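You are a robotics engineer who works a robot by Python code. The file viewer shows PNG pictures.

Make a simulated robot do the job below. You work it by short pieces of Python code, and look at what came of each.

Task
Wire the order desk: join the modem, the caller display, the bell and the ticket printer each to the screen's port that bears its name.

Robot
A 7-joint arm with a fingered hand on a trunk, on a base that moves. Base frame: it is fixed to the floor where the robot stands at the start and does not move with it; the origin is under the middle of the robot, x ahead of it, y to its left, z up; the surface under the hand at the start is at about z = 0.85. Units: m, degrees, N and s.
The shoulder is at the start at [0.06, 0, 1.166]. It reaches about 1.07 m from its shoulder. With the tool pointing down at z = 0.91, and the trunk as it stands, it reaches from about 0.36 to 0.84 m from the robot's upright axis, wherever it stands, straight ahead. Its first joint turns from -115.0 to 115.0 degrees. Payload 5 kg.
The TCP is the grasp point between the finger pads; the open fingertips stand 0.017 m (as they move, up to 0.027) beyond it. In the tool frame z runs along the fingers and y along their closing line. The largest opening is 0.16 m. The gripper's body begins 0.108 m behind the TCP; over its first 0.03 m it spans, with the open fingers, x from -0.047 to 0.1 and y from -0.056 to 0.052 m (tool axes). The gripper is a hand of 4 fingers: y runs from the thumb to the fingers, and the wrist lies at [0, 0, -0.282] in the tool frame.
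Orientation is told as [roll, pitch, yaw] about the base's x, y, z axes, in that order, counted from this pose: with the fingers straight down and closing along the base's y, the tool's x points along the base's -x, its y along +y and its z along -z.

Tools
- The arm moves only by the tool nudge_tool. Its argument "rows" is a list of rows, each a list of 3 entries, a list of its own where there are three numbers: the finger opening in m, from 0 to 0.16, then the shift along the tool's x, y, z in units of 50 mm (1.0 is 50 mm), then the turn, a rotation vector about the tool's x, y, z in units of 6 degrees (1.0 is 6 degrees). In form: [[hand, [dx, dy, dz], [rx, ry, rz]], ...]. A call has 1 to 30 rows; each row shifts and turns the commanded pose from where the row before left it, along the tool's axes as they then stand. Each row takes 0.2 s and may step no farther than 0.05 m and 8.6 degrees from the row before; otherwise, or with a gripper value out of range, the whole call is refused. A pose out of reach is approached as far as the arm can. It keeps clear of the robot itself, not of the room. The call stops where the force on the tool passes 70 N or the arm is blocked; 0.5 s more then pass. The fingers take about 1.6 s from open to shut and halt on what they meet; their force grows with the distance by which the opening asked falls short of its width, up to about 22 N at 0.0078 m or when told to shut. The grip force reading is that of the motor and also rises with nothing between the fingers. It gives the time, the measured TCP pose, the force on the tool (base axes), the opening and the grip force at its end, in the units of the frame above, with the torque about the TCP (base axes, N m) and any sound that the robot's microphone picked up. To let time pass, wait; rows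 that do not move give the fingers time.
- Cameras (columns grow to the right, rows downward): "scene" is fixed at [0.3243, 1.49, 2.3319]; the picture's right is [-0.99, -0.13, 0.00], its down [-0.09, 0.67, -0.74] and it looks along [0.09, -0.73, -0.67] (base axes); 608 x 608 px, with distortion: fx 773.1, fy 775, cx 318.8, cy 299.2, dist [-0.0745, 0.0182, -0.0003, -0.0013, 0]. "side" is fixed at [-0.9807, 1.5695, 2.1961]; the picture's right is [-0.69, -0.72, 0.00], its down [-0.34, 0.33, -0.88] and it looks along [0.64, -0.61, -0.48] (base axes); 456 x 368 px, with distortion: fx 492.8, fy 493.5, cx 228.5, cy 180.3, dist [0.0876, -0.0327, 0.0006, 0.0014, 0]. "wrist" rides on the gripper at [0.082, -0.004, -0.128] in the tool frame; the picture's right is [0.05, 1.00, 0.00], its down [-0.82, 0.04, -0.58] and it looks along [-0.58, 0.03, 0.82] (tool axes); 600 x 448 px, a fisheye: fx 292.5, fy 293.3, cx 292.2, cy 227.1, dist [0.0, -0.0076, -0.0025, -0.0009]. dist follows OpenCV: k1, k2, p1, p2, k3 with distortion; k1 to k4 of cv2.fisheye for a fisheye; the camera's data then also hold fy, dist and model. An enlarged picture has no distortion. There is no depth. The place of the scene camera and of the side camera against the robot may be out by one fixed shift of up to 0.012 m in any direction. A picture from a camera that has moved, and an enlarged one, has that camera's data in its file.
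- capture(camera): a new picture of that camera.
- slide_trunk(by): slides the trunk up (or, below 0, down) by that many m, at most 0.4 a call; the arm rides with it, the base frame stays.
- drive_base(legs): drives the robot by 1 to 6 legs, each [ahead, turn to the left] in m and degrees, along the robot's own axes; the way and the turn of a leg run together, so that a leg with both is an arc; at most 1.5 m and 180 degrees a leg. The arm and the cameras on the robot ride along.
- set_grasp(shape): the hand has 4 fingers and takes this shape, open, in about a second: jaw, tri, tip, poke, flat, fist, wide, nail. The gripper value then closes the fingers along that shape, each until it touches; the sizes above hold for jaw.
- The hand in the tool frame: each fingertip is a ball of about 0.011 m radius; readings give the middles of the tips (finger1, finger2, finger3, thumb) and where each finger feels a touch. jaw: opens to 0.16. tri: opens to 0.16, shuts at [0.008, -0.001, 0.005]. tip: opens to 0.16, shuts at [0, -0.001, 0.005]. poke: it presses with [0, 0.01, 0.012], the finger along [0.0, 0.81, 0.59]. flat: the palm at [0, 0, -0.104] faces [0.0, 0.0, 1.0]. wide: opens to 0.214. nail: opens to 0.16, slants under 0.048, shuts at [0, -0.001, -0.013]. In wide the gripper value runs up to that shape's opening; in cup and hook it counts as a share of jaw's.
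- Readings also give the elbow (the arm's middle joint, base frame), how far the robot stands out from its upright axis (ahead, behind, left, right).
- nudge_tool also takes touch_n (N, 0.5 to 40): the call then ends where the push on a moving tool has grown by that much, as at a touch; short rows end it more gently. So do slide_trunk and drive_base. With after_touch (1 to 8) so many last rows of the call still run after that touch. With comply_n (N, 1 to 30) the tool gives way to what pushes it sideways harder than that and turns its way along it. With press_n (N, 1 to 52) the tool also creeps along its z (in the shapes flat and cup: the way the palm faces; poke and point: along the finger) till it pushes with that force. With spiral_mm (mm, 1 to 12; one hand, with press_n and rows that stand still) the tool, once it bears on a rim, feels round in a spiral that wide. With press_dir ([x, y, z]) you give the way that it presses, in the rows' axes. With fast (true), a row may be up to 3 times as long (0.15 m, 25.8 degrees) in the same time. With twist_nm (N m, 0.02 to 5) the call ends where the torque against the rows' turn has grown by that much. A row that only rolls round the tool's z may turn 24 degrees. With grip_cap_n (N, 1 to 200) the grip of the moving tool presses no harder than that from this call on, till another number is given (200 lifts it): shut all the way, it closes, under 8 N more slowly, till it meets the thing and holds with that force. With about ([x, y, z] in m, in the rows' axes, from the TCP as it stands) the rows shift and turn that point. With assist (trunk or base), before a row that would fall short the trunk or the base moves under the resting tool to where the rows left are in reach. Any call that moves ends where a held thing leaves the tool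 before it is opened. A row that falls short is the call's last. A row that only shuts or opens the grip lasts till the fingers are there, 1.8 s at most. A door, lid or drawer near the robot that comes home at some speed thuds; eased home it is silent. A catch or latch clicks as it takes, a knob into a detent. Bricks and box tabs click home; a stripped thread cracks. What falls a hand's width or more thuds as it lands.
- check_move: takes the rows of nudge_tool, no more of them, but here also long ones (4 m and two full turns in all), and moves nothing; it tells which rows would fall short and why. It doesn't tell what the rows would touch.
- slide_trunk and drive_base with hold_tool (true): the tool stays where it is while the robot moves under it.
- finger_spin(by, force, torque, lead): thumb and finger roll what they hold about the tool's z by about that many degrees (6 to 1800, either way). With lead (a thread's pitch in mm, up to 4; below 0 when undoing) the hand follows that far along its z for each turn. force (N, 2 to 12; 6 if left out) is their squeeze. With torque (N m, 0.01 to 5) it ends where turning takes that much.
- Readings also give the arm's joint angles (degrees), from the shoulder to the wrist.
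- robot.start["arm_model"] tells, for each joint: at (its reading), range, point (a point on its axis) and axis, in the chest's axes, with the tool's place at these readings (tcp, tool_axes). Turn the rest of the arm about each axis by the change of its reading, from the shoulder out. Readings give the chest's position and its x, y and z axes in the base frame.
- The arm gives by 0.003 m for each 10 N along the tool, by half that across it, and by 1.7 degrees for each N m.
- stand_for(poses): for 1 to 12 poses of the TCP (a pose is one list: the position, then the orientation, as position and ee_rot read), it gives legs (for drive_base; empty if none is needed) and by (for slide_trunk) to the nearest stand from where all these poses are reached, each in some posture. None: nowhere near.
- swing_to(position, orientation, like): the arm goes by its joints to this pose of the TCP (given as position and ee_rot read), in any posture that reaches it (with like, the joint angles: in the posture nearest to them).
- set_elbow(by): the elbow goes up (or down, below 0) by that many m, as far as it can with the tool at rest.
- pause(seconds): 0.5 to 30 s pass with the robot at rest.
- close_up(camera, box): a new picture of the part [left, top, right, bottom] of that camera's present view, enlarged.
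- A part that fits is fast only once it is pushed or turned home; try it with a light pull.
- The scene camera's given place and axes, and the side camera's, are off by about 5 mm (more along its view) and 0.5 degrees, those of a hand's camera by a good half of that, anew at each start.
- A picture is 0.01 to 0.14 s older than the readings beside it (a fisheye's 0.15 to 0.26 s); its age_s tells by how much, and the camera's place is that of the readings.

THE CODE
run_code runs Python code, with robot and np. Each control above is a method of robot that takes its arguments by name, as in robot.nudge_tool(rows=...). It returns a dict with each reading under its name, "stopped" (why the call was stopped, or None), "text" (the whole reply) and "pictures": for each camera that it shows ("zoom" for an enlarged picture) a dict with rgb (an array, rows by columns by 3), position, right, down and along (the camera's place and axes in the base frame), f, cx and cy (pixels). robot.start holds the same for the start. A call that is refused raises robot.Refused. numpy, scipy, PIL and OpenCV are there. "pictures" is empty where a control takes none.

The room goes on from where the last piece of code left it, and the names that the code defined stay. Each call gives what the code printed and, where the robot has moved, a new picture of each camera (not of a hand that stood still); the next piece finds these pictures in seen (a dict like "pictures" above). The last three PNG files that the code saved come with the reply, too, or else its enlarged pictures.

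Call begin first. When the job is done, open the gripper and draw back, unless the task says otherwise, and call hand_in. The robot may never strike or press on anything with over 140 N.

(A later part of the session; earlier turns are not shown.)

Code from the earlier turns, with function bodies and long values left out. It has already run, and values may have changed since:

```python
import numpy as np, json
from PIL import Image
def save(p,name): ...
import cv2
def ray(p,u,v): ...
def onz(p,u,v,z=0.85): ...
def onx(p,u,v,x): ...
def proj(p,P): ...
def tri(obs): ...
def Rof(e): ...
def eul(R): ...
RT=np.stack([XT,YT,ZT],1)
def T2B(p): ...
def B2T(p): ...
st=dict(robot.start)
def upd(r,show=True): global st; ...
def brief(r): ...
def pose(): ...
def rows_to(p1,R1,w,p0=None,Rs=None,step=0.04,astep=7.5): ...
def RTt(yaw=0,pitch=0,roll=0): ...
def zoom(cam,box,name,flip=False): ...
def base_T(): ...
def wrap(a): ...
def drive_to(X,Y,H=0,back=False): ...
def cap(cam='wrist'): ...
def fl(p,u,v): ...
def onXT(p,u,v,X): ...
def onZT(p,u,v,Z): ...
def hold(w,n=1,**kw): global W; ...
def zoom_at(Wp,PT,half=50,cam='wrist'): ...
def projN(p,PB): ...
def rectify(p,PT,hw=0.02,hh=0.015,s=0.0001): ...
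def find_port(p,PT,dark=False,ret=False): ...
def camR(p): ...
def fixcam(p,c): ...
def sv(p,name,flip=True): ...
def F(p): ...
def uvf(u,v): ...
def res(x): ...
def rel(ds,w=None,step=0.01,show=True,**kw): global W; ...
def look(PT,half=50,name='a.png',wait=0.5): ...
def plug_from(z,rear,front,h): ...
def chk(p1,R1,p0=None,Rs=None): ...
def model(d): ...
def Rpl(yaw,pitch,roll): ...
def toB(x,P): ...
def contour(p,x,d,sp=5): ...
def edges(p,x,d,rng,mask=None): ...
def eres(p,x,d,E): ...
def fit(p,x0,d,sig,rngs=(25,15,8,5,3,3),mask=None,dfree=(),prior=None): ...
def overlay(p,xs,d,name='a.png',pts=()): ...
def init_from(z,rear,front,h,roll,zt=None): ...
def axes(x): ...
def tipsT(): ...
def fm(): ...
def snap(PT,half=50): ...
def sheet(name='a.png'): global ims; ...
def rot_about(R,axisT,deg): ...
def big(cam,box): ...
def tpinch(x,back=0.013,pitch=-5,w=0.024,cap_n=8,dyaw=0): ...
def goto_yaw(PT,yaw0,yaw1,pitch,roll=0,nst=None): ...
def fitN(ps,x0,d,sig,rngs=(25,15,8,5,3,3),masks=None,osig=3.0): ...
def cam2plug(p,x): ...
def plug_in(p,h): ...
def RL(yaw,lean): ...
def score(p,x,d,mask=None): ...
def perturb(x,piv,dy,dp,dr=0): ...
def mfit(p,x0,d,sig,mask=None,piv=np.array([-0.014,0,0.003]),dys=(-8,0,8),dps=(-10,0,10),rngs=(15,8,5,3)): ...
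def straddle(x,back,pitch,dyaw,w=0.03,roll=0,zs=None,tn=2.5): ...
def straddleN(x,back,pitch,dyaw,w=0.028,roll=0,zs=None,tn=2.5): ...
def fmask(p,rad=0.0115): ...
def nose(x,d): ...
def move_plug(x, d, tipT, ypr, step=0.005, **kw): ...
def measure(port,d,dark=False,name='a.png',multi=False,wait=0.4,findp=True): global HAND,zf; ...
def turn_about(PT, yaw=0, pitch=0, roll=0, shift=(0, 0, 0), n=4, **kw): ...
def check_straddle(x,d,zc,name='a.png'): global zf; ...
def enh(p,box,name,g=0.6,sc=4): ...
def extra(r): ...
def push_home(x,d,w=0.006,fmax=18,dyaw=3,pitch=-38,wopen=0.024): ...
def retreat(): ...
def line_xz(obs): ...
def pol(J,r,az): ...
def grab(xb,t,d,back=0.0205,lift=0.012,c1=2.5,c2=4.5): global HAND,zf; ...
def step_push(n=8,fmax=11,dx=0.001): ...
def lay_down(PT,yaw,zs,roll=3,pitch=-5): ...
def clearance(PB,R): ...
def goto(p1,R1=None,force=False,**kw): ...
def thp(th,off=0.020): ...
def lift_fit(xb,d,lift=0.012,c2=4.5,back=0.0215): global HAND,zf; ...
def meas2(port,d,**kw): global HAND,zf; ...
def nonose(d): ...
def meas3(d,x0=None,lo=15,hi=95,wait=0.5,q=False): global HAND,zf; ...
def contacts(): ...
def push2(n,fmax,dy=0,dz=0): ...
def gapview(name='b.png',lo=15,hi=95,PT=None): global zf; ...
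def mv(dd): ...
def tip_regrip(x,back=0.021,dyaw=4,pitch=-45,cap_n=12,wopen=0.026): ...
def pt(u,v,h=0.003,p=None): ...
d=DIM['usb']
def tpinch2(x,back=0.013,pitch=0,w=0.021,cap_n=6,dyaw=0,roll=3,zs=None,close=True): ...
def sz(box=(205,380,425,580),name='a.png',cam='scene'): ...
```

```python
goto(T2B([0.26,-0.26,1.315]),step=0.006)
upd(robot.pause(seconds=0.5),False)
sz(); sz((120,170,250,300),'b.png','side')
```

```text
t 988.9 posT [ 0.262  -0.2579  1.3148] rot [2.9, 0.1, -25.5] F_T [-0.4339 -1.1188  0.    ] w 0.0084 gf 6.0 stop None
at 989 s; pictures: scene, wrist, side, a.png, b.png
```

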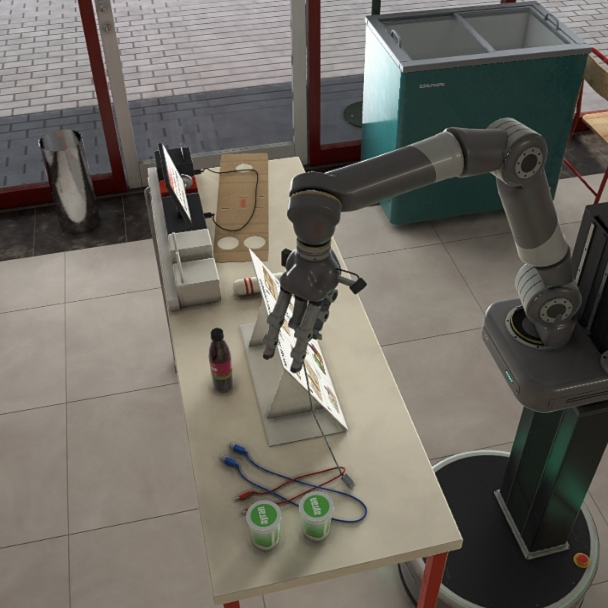

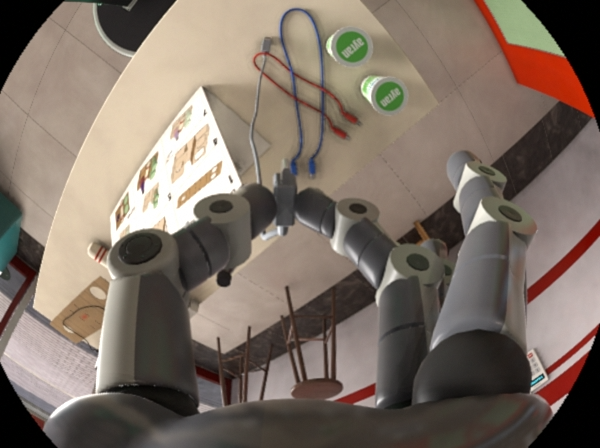

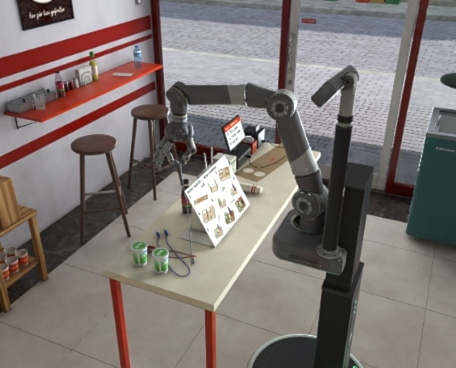

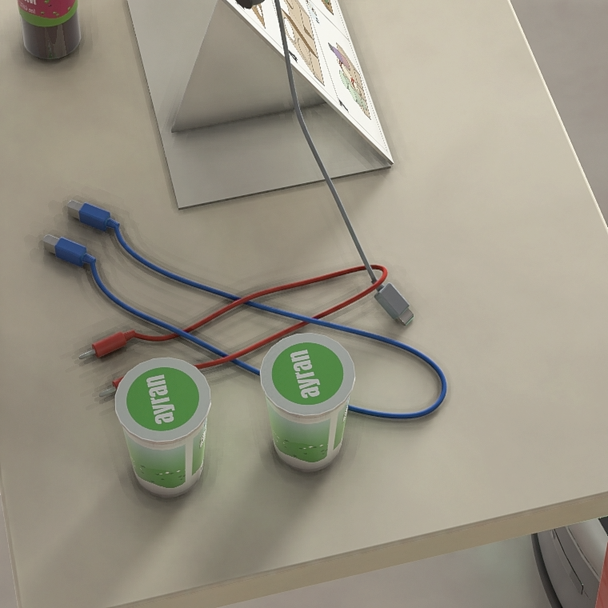

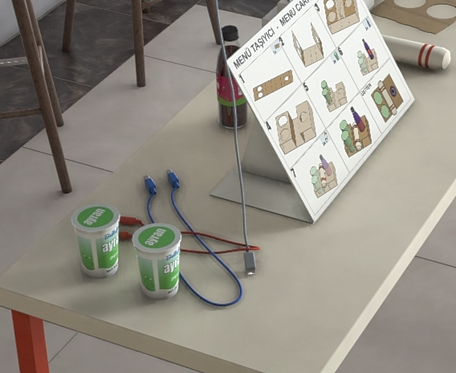

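```python
goto(T2B([0.255,-0.255,1.365]),step=0.005)
upd(robot.pause(seconds=0.5),False)
sz((270,420,390,540)); sz((150,200,230,290),'b.png','side')
```

```text
t 991.9 posT [ 0.2547 -0.2561  1.365 ] rot [2.9, 0.1, -25.5] F_T [ 0.7668 -0.5119 -0.6   ] w 0.0084 gf 6.2 stop None
at 993 s; pictures: scene, wrist, side, a.png, b.png
```

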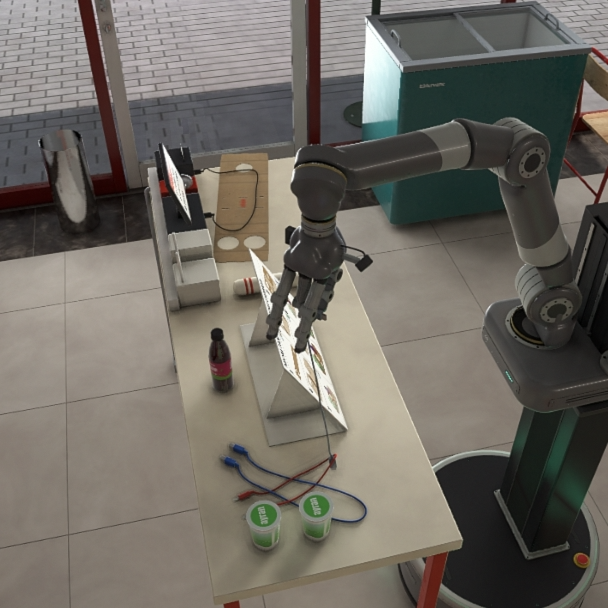

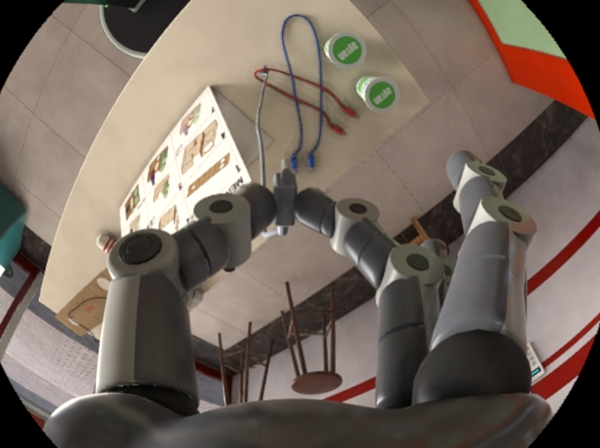

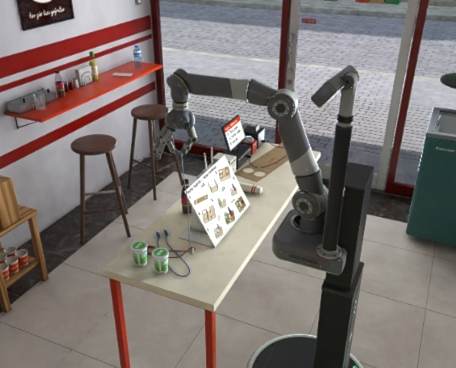

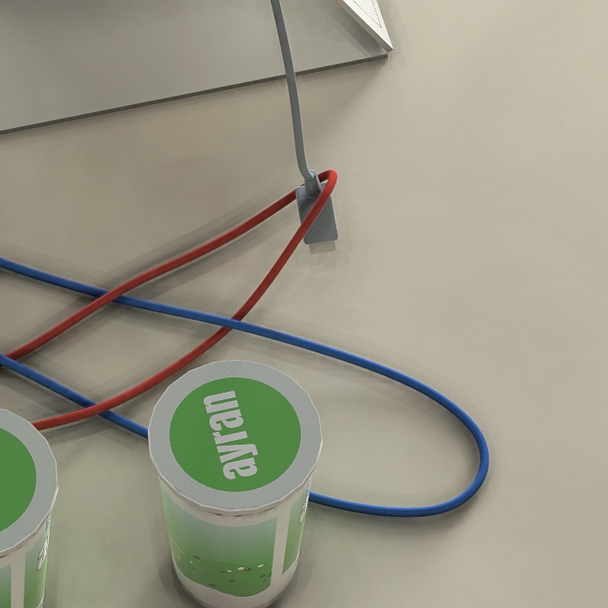

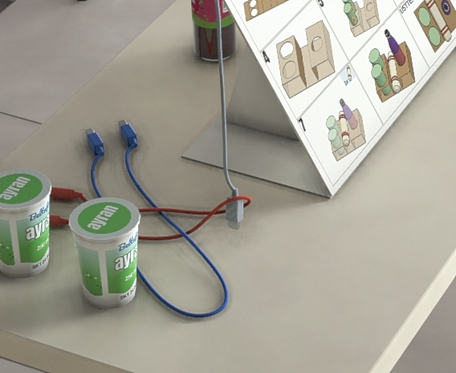

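```python
goto(T2B([0.335,-0.245,1.37]),step=0.012)
upd(robot.pause(seconds=1.0),False)
sz((270,420,390,540)); sz((150,200,230,290),'b.png','side')
```

```text
t 994.9 posT [ 0.3346 -0.2457  1.3701] rot [2.9, 0.1, -25.5] F_T [ 0.6775  0.9171 -0.7   ] w 0.0084 gf 5.5 stop None
at 997 s; pictures: scene, wrist, side, a.png, b.png
```

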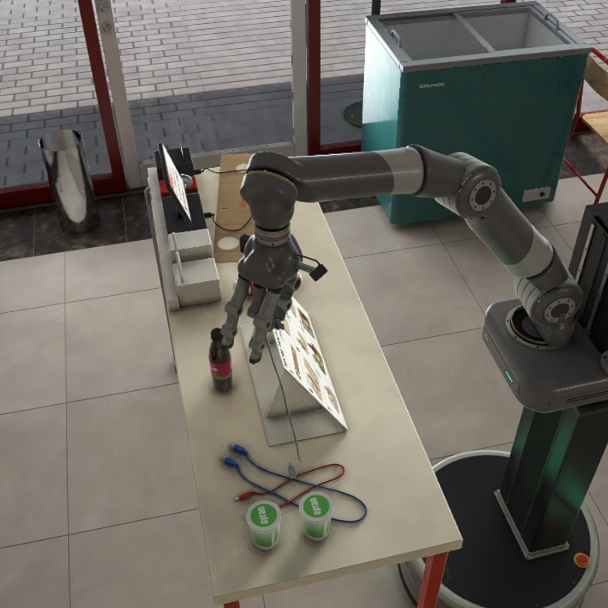

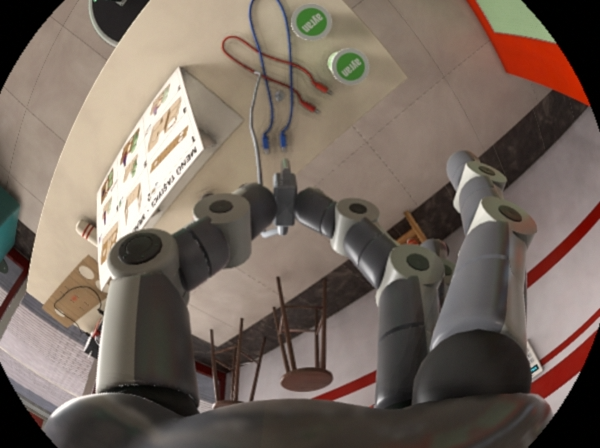

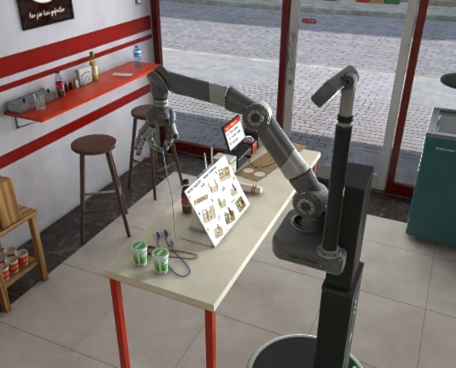

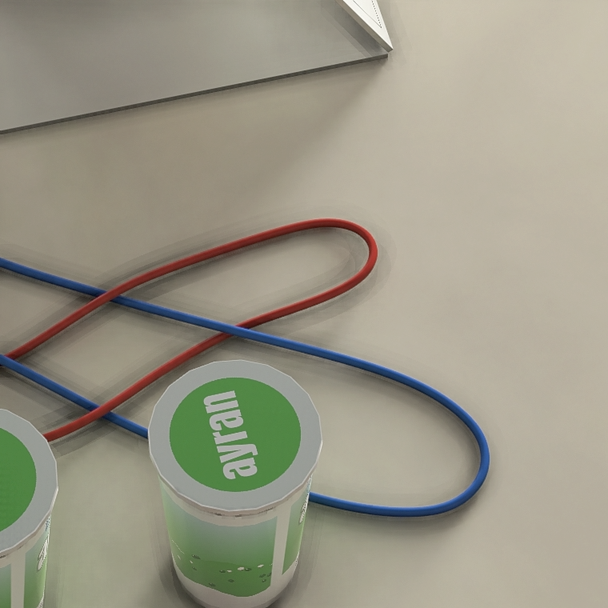

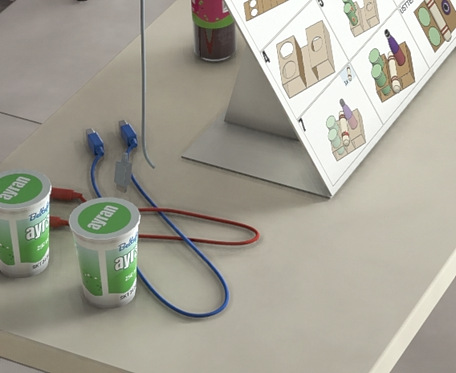

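```python
r=upd(robot.slide_trunk(by=0.14))
goto(T2B([0.11,-0.27,1.51]),step=0.012)
upd(robot.pause(seconds=1.0),False)
def drive_slow(X,Y,H=0):
    x,y,h=base_T(); dd=np.hypot(X-x,Y-y); a=np.degrees(np.arctan2(Y-y,X-x))
    for leg in ([0,float(wrap(a-h))],[float(dd),0]):
        r=upd(robot.drive_base(legs=[leg],touch_n=30))
        if r['stopped']: print(r['stopped']); return r
    r=upd(robot.drive_base(legs=[[0,float(wrap(H-base_T()[2]))]],touch_n=30)); print('base',base_T()); return r
r=drive_slow(-0.315,-1.10,0); print(r.get('touch'))
```

```text
t 1003.1 posT [ 0.3353 -0.2463  1.5087] rot [3.1, 0.1, -25.7] F_T [1.1131 0.1045 0.1   ] w 0.008 gf 6.0 stop None
t 1007.4 posT [ 0.1088 -0.2695  1.5102] rot [3.1, 0.0, -25.7] F_T [ 0.078 -0.352  0.   ] w 0.008 gf 5.4 stop None
t 1021.2 posT [-0.2657 -0.7856  1.5117] rot [2.9, 0.1, -114.2] F_T [ 0.2588  0.1141 -0.1   ] w 0.008 gf 6.0 stop None
t 1042.1 posT [-0.2372 -1.5587  1.5117] rot [2.9, 0.0, -114.1] F_T [ 0.0266 -0.7611 -1.1   ] w 0.0095 gf 5.9 stop None
t 1054.5 posT [ 0.1378 -1.056   1.5109] rot [2.9, 0.1, -27.4] F_T [-0.1294 -0.0571  0.    ] w 0.0093 gf 6.5 stop None
base (np.float64(-0.3147925054211478), np.float64(-1.1071939751148743), -1.1999999999999993)
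[None, [-0.0004, 0.0053, 0.0043], None, [0.0007, -0.0074, 0.0042]]
at 1055 s; pictures: scene, wrist, side
```

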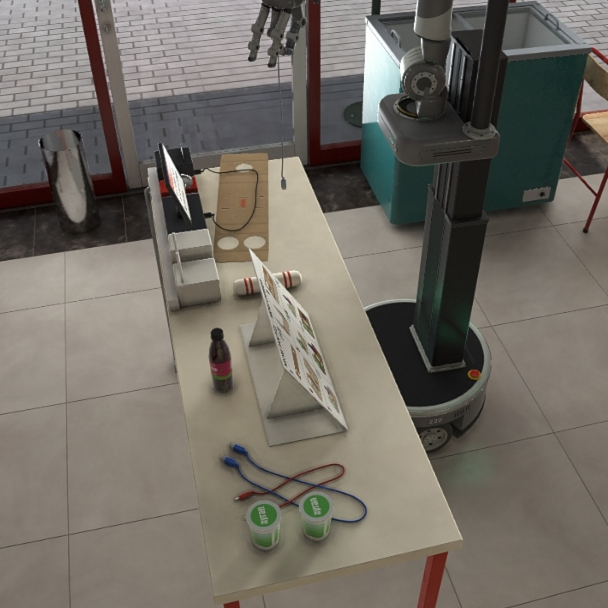

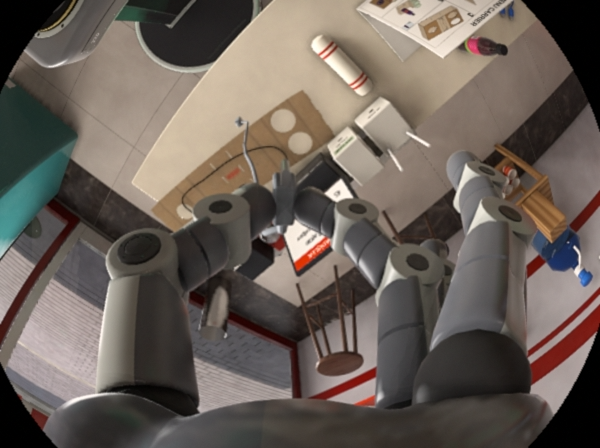

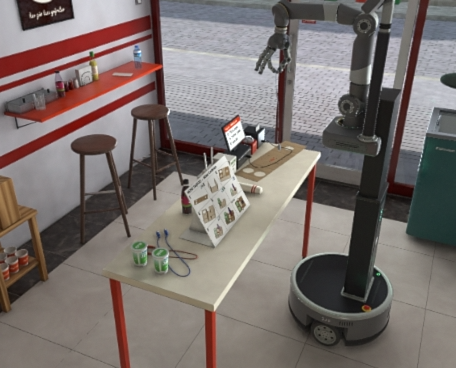

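```python
def top(p,X0,X1,Y0,Y1,z=0.853,res=0.0007,name='a.png',g=0.8):
    Xs=np.arange(X1,X0,-res); Ys=np.arange(Y1,Y0,-res); G=np.stack(np.meshgrid(Xs,Ys,indexing='ij'),-1)
    P=np.concatenate([G,np.full(G.shape[:2]+(1,),z)],-1).reshape(-1,3)@RT.T+T2B([0,0,0])
    Rm=np.array([p['right'],p['down'],p['along']]); q=(P-np.array(p['position']))@Rm.T
    fy=p.get('fy',p['f']); K=np.array([[p['f'],0,p['cx']],[0,fy,p['cy']],[0,0,1]])
    if 'fish' in str(p.get('model','')): uv=cv2.fisheye.projectPoints(q[:,None,:],np.zeros(3),np.zeros(3),K,np.array(p['dist'],float))[0][:,0]
    else: uv=cv2.projectPoints(q,np.zeros(3),np.zeros(3),K,np.array(p.get('dist',[0]*5),float))[0][:,0]
    uv=uv.reshape(G.shape).astype(np.float32); im=cv2.remap(np.asarray(p['rgb']).astype(np.uint8),uv[...,0],uv[...,1],cv2.INTER_CUBIC)
    im=(255*(im/255.)**g).astype(np.uint8)
    for X in np.arange(np.ceil(X0/0.05)*0.05,X1,0.05):
        v=int((X1-X)/res); cv2.line(im,(0,v),(8,v),(255,255,0),1); cv2.putText(im,'%.2f'%X,(10,v+4),0,0.4,(255,255,0),1)
        for Y in np.arange(np.ceil(Y0/0.05)*0.05,Y1,0.05): cv2.circle(im,(int((Y1-Y)/res),v),1,(255,255,0),-1)
    for Y in np.arange(np.ceil(Y0/0.05)*0.05,Y1,0.05):
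        u=int((Y1-Y)/res); cv2.putText(im,'%.2f'%Y,(u-20,12),0,0.4,(255,255,0),1)
    Image.fromarray(im).save(name)
Wb=cap(); z=zoom_at(Wb,[0.2,-1.15,0.853],130); top(F(z),-0.03,0.42,-1.45,-0.8)
sz((253,155,313,215),'b.png')
z=zoom_at(Wb,tipsT()[[1,3]].mean(0),50); sv(z,'c.png')
```

```text
at 1060 s; pictures: a.png, b.png, c.png
```

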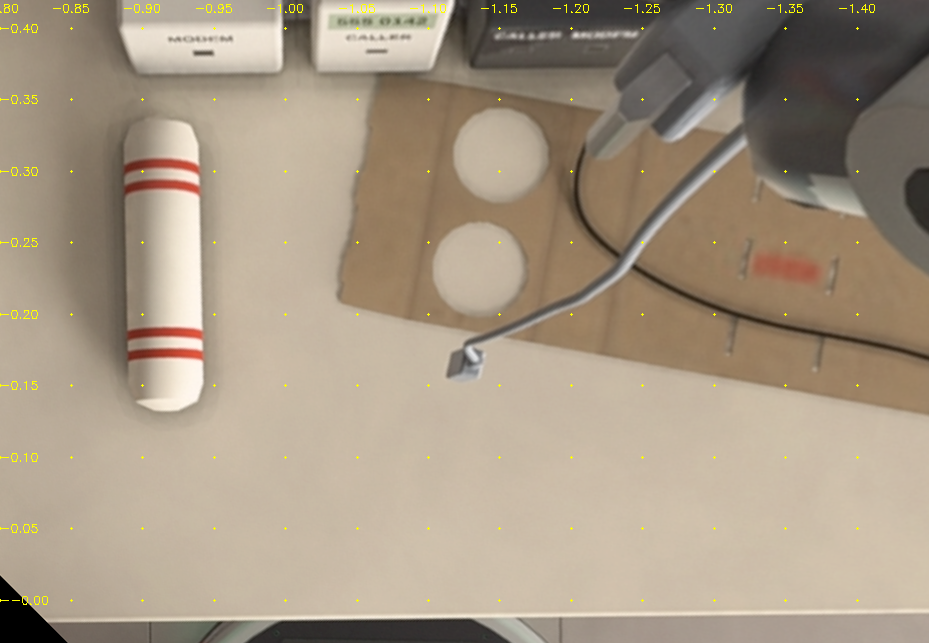

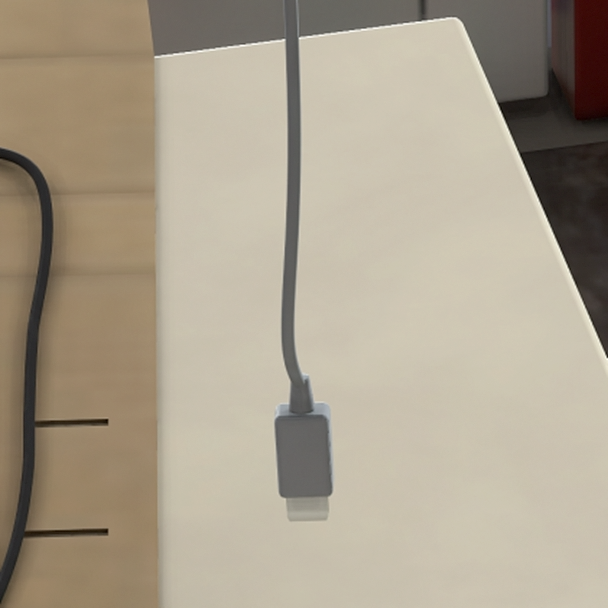

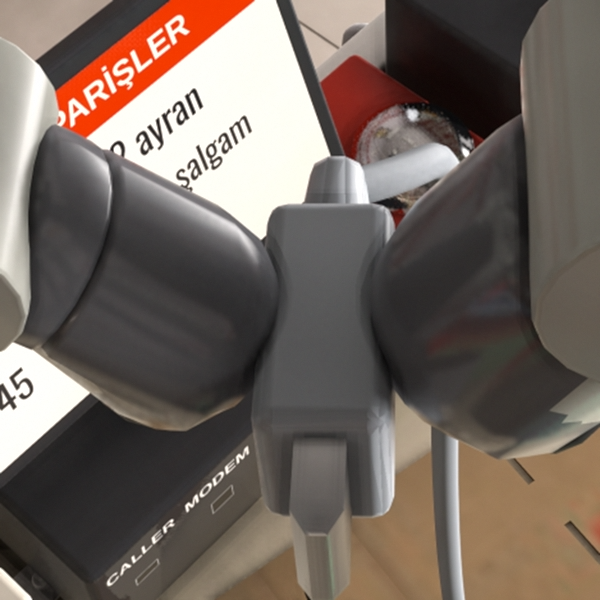

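```python
goto(T2B([0.10,-1.40,1.50]),step=0.015)
r=upd(robot.slide_trunk(by=-0.12))
upd(robot.pause(seconds=3),False)
sz((255,140,335,220),'b.png')
z=zoom_at(cap(),[0.1,-1.4,0.87],60); sv(z,'a.png')
```

```text
t 1065.4 posT [ 0.098  -1.3985  1.5009] rot [3.1, 0.1, -27.4] F_T [-0.0723 -0.1865 -0.4   ] w 0.0093 gf 5.7 stop None
t 1067.5 posT [ 0.0992 -1.3997  1.3816] rot [2.9, 0.1, -27.4] F_T [-0.3063  0.8696 -1.2   ] w 0.0093 gf 6.3 stop None
at 1072 s; pictures: scene, wrist, side, b.png, a.png
```

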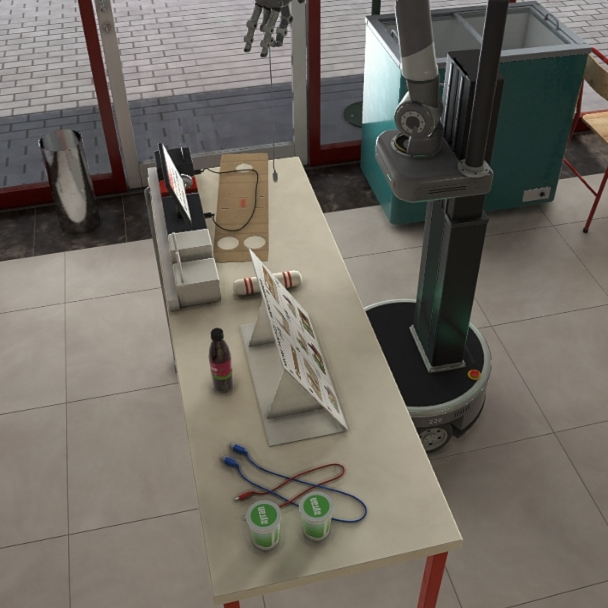

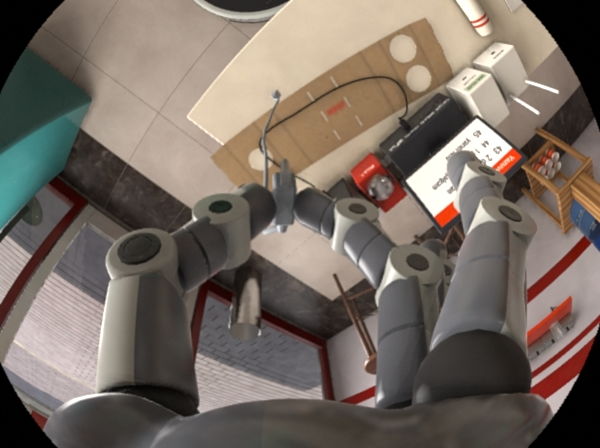

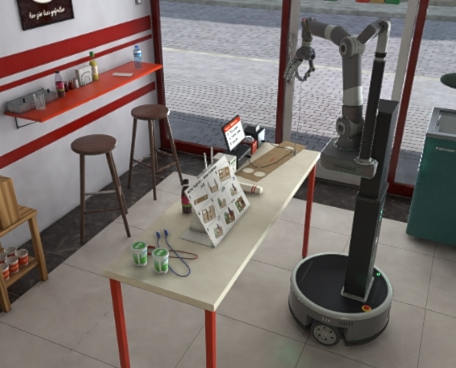

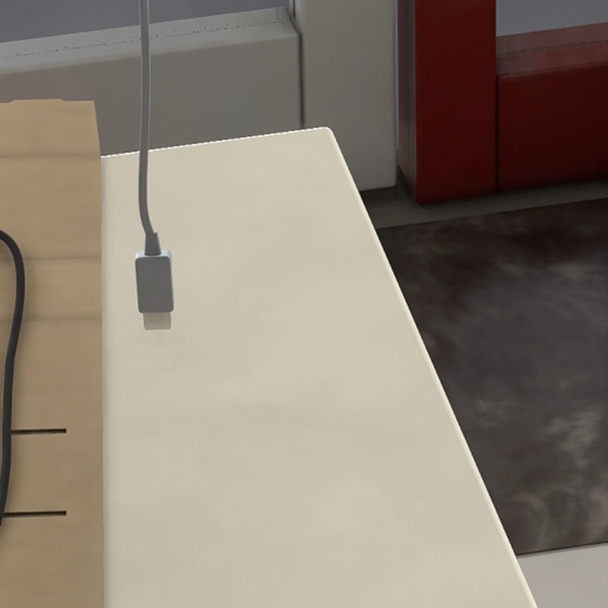

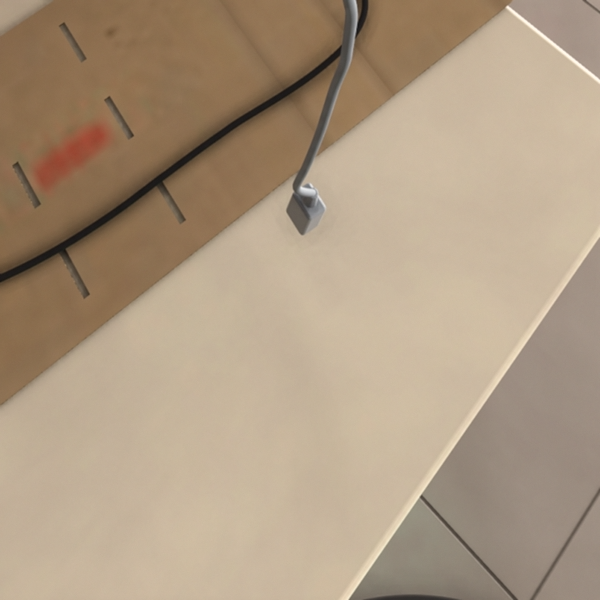

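```python
goto(T2B([0.085,-1.40,1.352]),step=0.005)
goto(T2B([0.09,-1.35,1.335]),step=0.007)
goto(T2B([0.10,-1.31,1.29]),step=0.007)
upd(robot.pause(seconds=0.5),False)
sz((245,140,335,230),'b.png')
z=zoom_at(cap(),[0.1,-1.4,0.87],60); sv(z,'a.png')
```

```text
t 1074.5 posT [ 0.0869 -1.4011  1.3521] rot [3.0, 0.1, -27.4] F_T [-0.0362 -0.0932  0.    ] w 0.0093 gf 6.0 stop None
t 1076.6 posT [ 0.0884 -1.3479  1.3339] rot [2.9, 0.0, -27.4] F_T [ 0.0836 -0.8905 -0.4   ] w 0.0093 gf 5.8 stop None
t 1078.8 posT [ 0.1007 -1.3119  1.2902] rot [2.9, 0.1, -27.4] F_T [-0.4871  0.4034 -1.2   ] w 0.0093 gf 6.2 stop None
at 1079 s; pictures: scene, wrist, side, b.png, a.png
```

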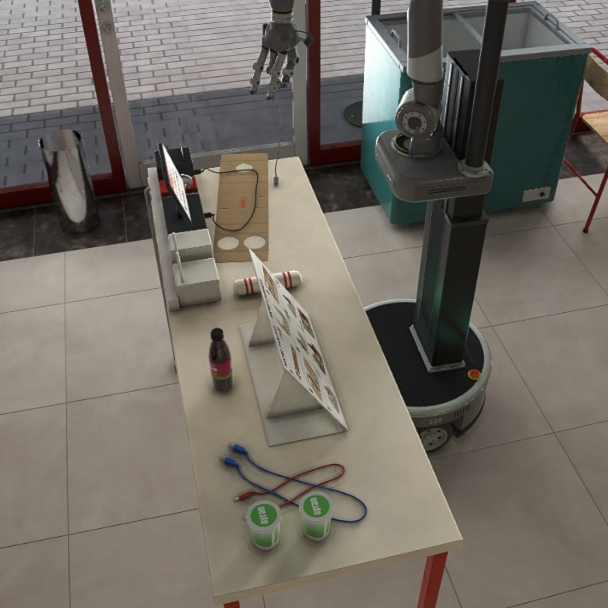

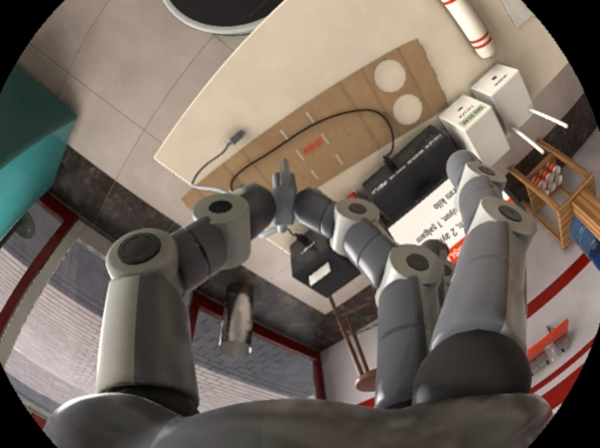

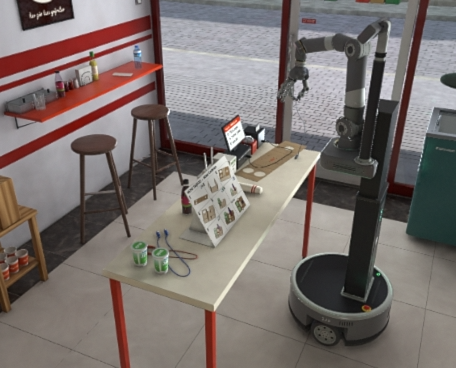

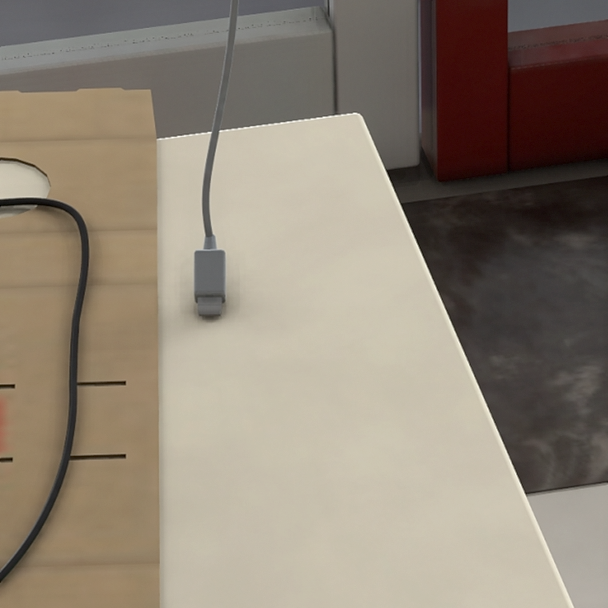

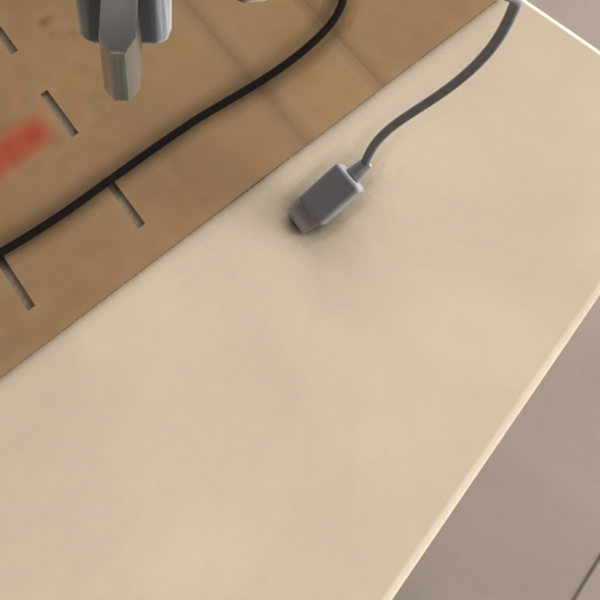

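```python
goto(T2B([0.17,-1.38,1.24]),RTt(-35,0,3),step=0.012,astep=3)
goto(T2B([0.22,-1.36,1.12]),RTt(-20,0,3),step=0.012,astep=3)
goto(T2B([0.24,-1.32,1.0]),RTt(-5,0,3),step=0.012,astep=3)
upd(robot.pause(seconds=0.5),False)
sz((200,130,320,250),'b.png')
```

```text
t 1081.8 posT [ 0.1685 -1.3804  1.2408] rot [3.1, 0.0, -13.8] F_T [ 0.3006 -0.3311 -0.2   ] w 0.0093 gf 6.2 stop None
t 1084.7 posT [ 0.22   -1.3584  1.1196] rot [3.2, -0.2, 1.3] F_T [-0.4967 -0.4509 -0.5   ] w 0.0093 gf 5.8 stop None
t 1087.4 posT [ 0.2409 -1.3233  0.9994] rot [2.7, 0.3, 15.9] F_T [-0.0362 -0.0932 -0.4   ] w 0.0093 gf 6.1 stop None
at 1088 s; pictures: scene, wrist, side, b.png
```

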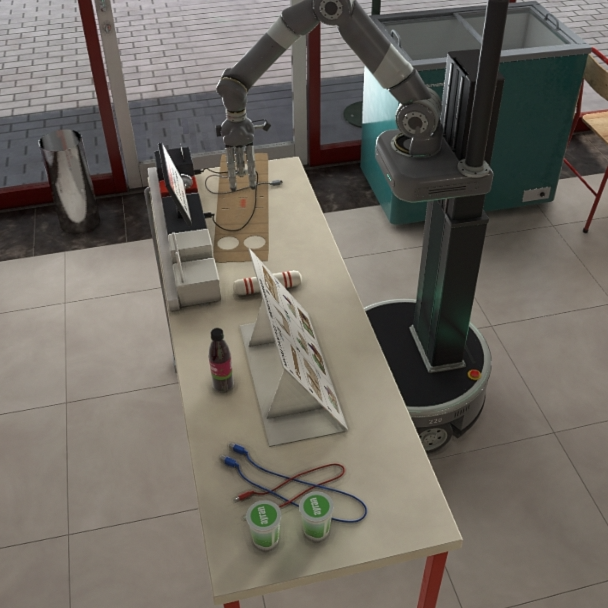

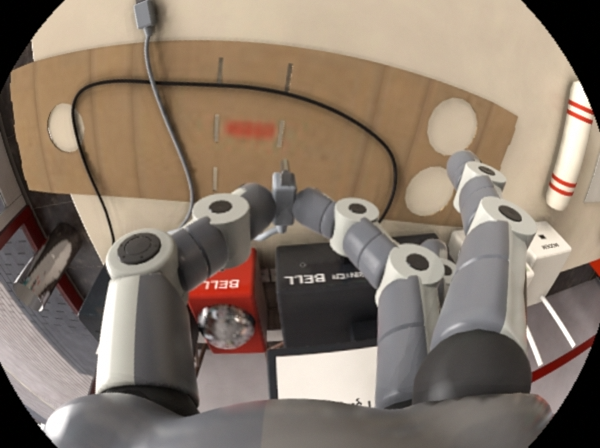

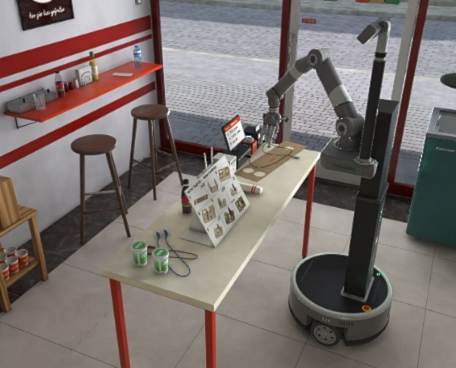

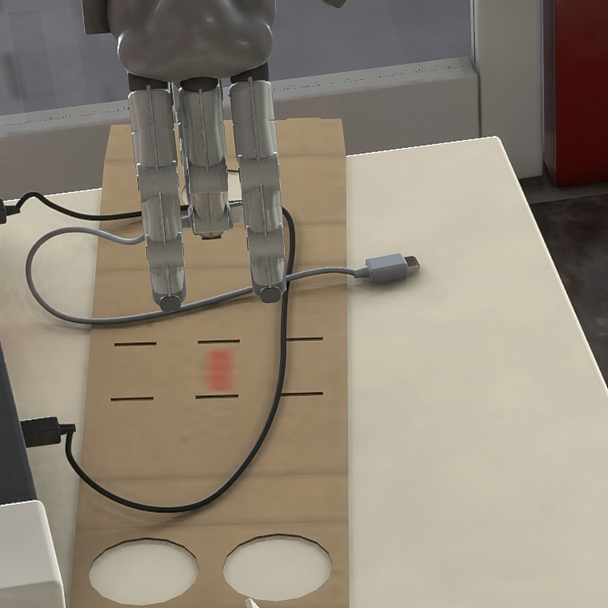

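```python
goto(T2B([0.19,-1.27,0.93]),RTt(0,0,3),step=0.01,astep=3)
goto(T2B([0.135,-1.25,0.885]),RTt(0,0,3),step=0.008,astep=3)
r=rel([0,0,-0.02],step=0.0008,touch_n=2); print(r.get('touch'))
hold(0.016,1); hold(0.026,2); rel([0,0,0.05],step=0.015)
goto(T2B([0.13,-1.36,1.0]),RTt(0,0,0),w=0.06,step=0.03)
upd(robot.pause(seconds=0.5),False)
Wb=cap(); top(F(zoom_at(Wb,[0.15,-1.35,0.853],150)),-0.03,0.36,-1.6,-1.1)
```

```text
t 1090.5 posT [ 0.1895 -1.2697  0.931 ] rot [2.9, 0.2, 21.2] F_T [ 0.1446  0.3729 -0.7   ] w 0.0093 gf 6.1 stop None
t 1092.9 posT [ 0.1357 -1.2496  0.8839] rot [2.9, 0.2, 21.1] F_T [-0.4357  0.8125 -0.5   ] w 0.0093 gf 5.4 stop None
t 1097.2 posT [ 0.1348 -1.248   0.8692] rot [3.2, -0.3, 21.1] F_T [0.1446 0.3729 1.4   ] w 0.0097 gf 6.2 stop stopped in row 19: the force on the tool changed by as much as was asked; the commanded pose now lies on the row's line, as far along as the tool got
[None, [0.0001, 0.005, 0.0052], None, [-0.0004, -0.0074, 0.0041]]
t 1100.5 posT [ 0.1358 -1.2483  0.9194] rot [3.1, -0.2, 21.2] F_T [-0.295  -0.2074  0.5   ] w 0.027 gf 0.1 stop None
t 1102.0 posT [ 0.1301 -1.3613  1.0004] rot [0.0, 0.0, 21.3] F_T [-0.2017 -0.2435 -0.2   ] w 0.0597 gf 0.0 stop None
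at 1103 s; pictures: scene, wrist, side, a.png
```

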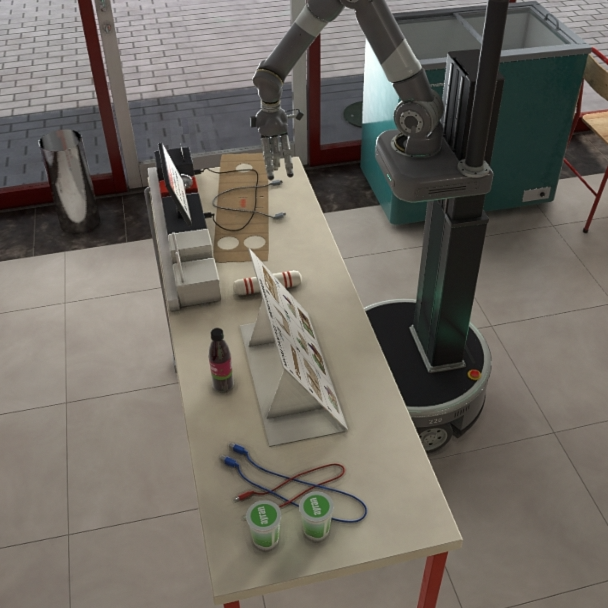

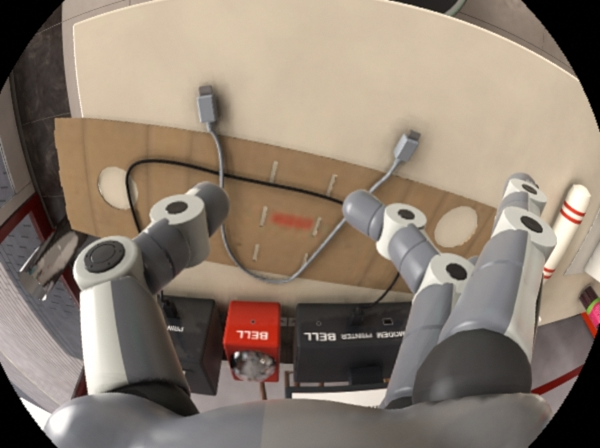

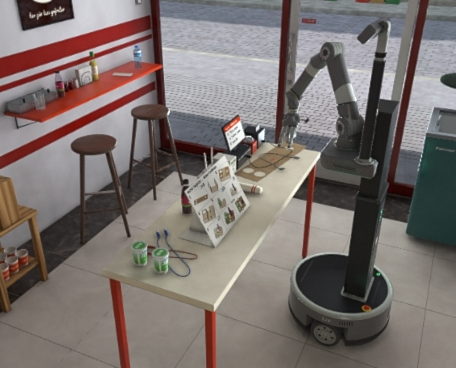

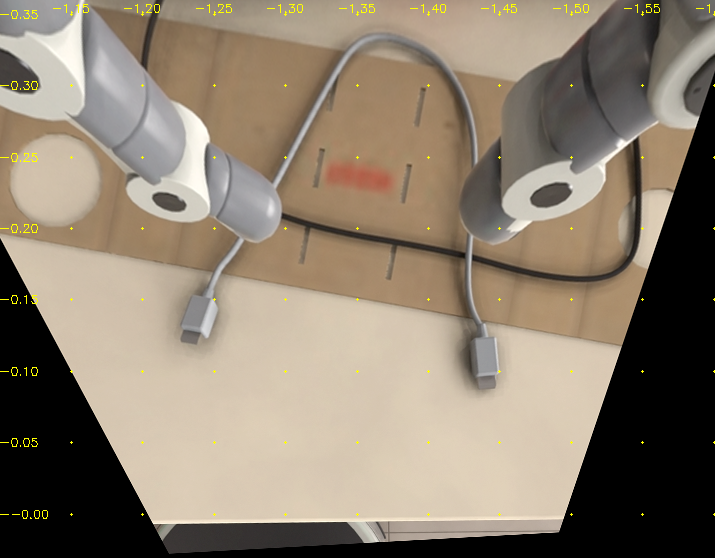

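```python
za=zoom_at(Wb,[0.135,-1.24,0.857],35); sv(za,'a.png'); zb=zoom_at(Wb,[0.108,-1.44,0.857],35); sv(zb,'b.png')
```

```text
at 1103 s; pictures: a.png, b.png
```

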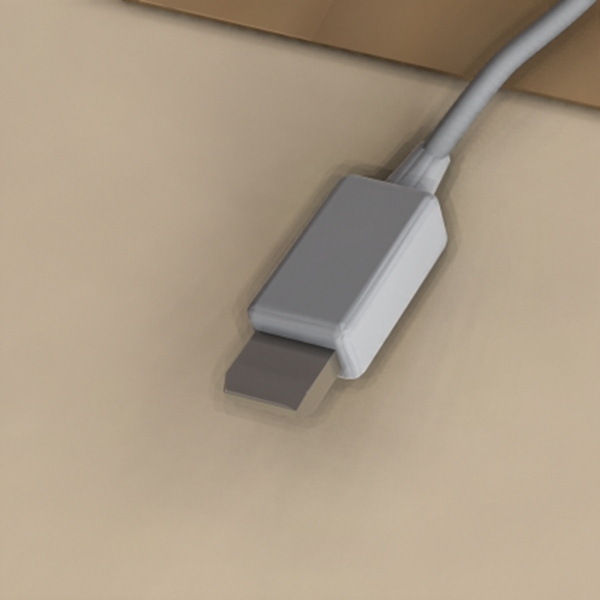

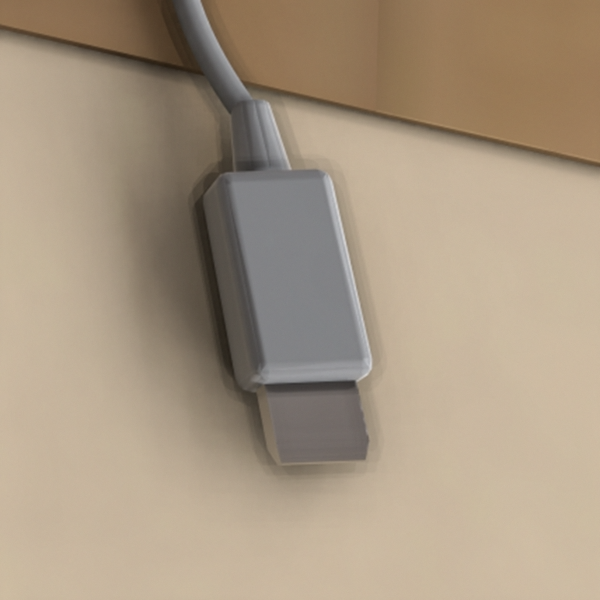

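```python
zf=F(zb); g1=init_from(zf,(275,172),(315,372),0.0115,0); g1,_=fit(zf,g1,d,[.01,.01,.0005,10,2,3])
zf2=F(za); g2=init_from(zf2,(390,186),(296,320),0.0115,0); g2,_=fit(zf2,g2,d,[.01,.01,.0005,10,2,3])
g1[3]=g1[3]-360 if g1[3]>60 else g1[3]; g2[3]=g2[3]-360 if g2[3]>60 else g2[3]
upd(robot.set_grasp(shape='nail'),False); W=0.16; hold(0.03,3)
print(st['joint angles'])
```

```text
fit [ 0.0969 -1.4386  0.8566] [-175.    -0.    -2.8] n 182 med 0.47 {}
fit [ 0.1261 -1.2368  0.857 ] [159.3  -0.3   1.1] n 145 med 0.51 {}
[38.5, 25.6, 7.7, 119.7, -16.2, 40.6, -128.7]
at 1106 s; pictures: scene, wrist, side
```

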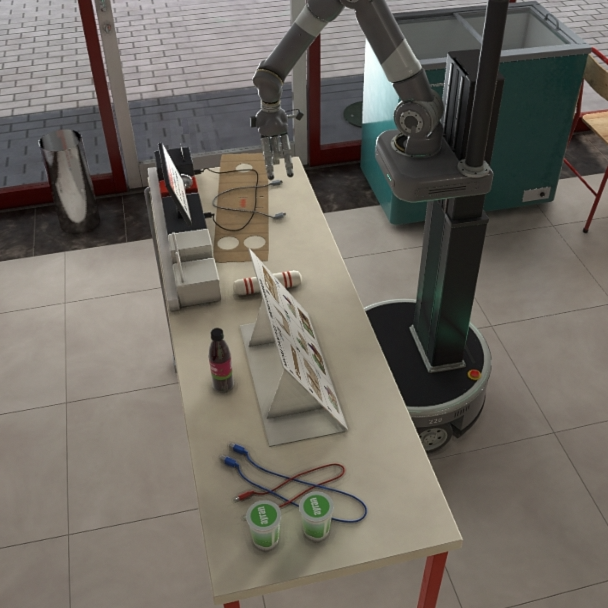

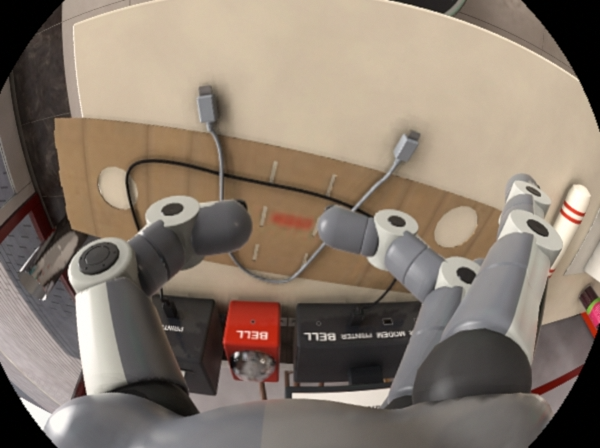

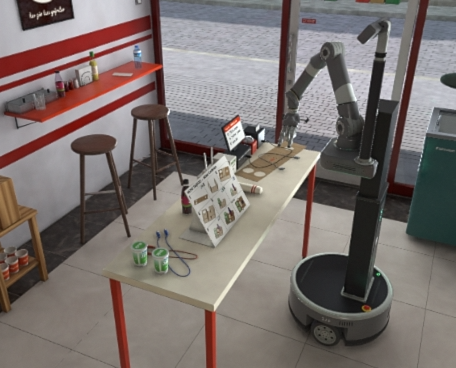

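```python
goto_yaw([0.12,-1.43,0.93],0,-165,-2,2.5)
pc=straddleN(g1,0.021,10,10,roll=2.5,tn=2,w=0.028) if False else straddleN(g1,0.021,-2,10,roll=2.5,tn=2,w=0.028)
print(tipsT())
g1,t=check_straddle(g1,d,tipsT()[3][2]-0.0058)
```

```text
t 1112.7 posT [ 0.1209 -1.431   0.9293] rot [2.5, -2.4, -143.8] F_T [-0.4396 -0.5803  0.    ] w 0.0309 gf 0.0 stop None
t 1117.5 posT [ 0.1175 -1.437   0.8511] rot [2.7, -2.1, -143.7] F_T [ 1.1911 -0.2475  1.3   ] w 0.0274 gf 0.0 stop stopped in row 10: the force on the tool changed by as much as was asked; the commanded pose now lies on the row's line, as far along as the tool got
[None, None, None, [0.0001, -0.0282, -0.0006]]
[[ 0.1793 -1.5475  0.8693]
 [ 0.1238 -1.4601  0.8628]
 [ 0.1216 -1.5636  0.8738]
 [ 0.1109 -1.4103  0.8635]]
fit [ 0.096  -1.4385  0.8575] [-174.7    1.6   -1.1] n 219 med 0.41 {}
tips in plug yaw frame [-0.0258  0.024   0.0052] [-0.0176 -0.0257  0.0061] mid [-0.0217 -0.0009  0.0057]
at 1118 s; pictures: scene, wrist, side, a.png
```

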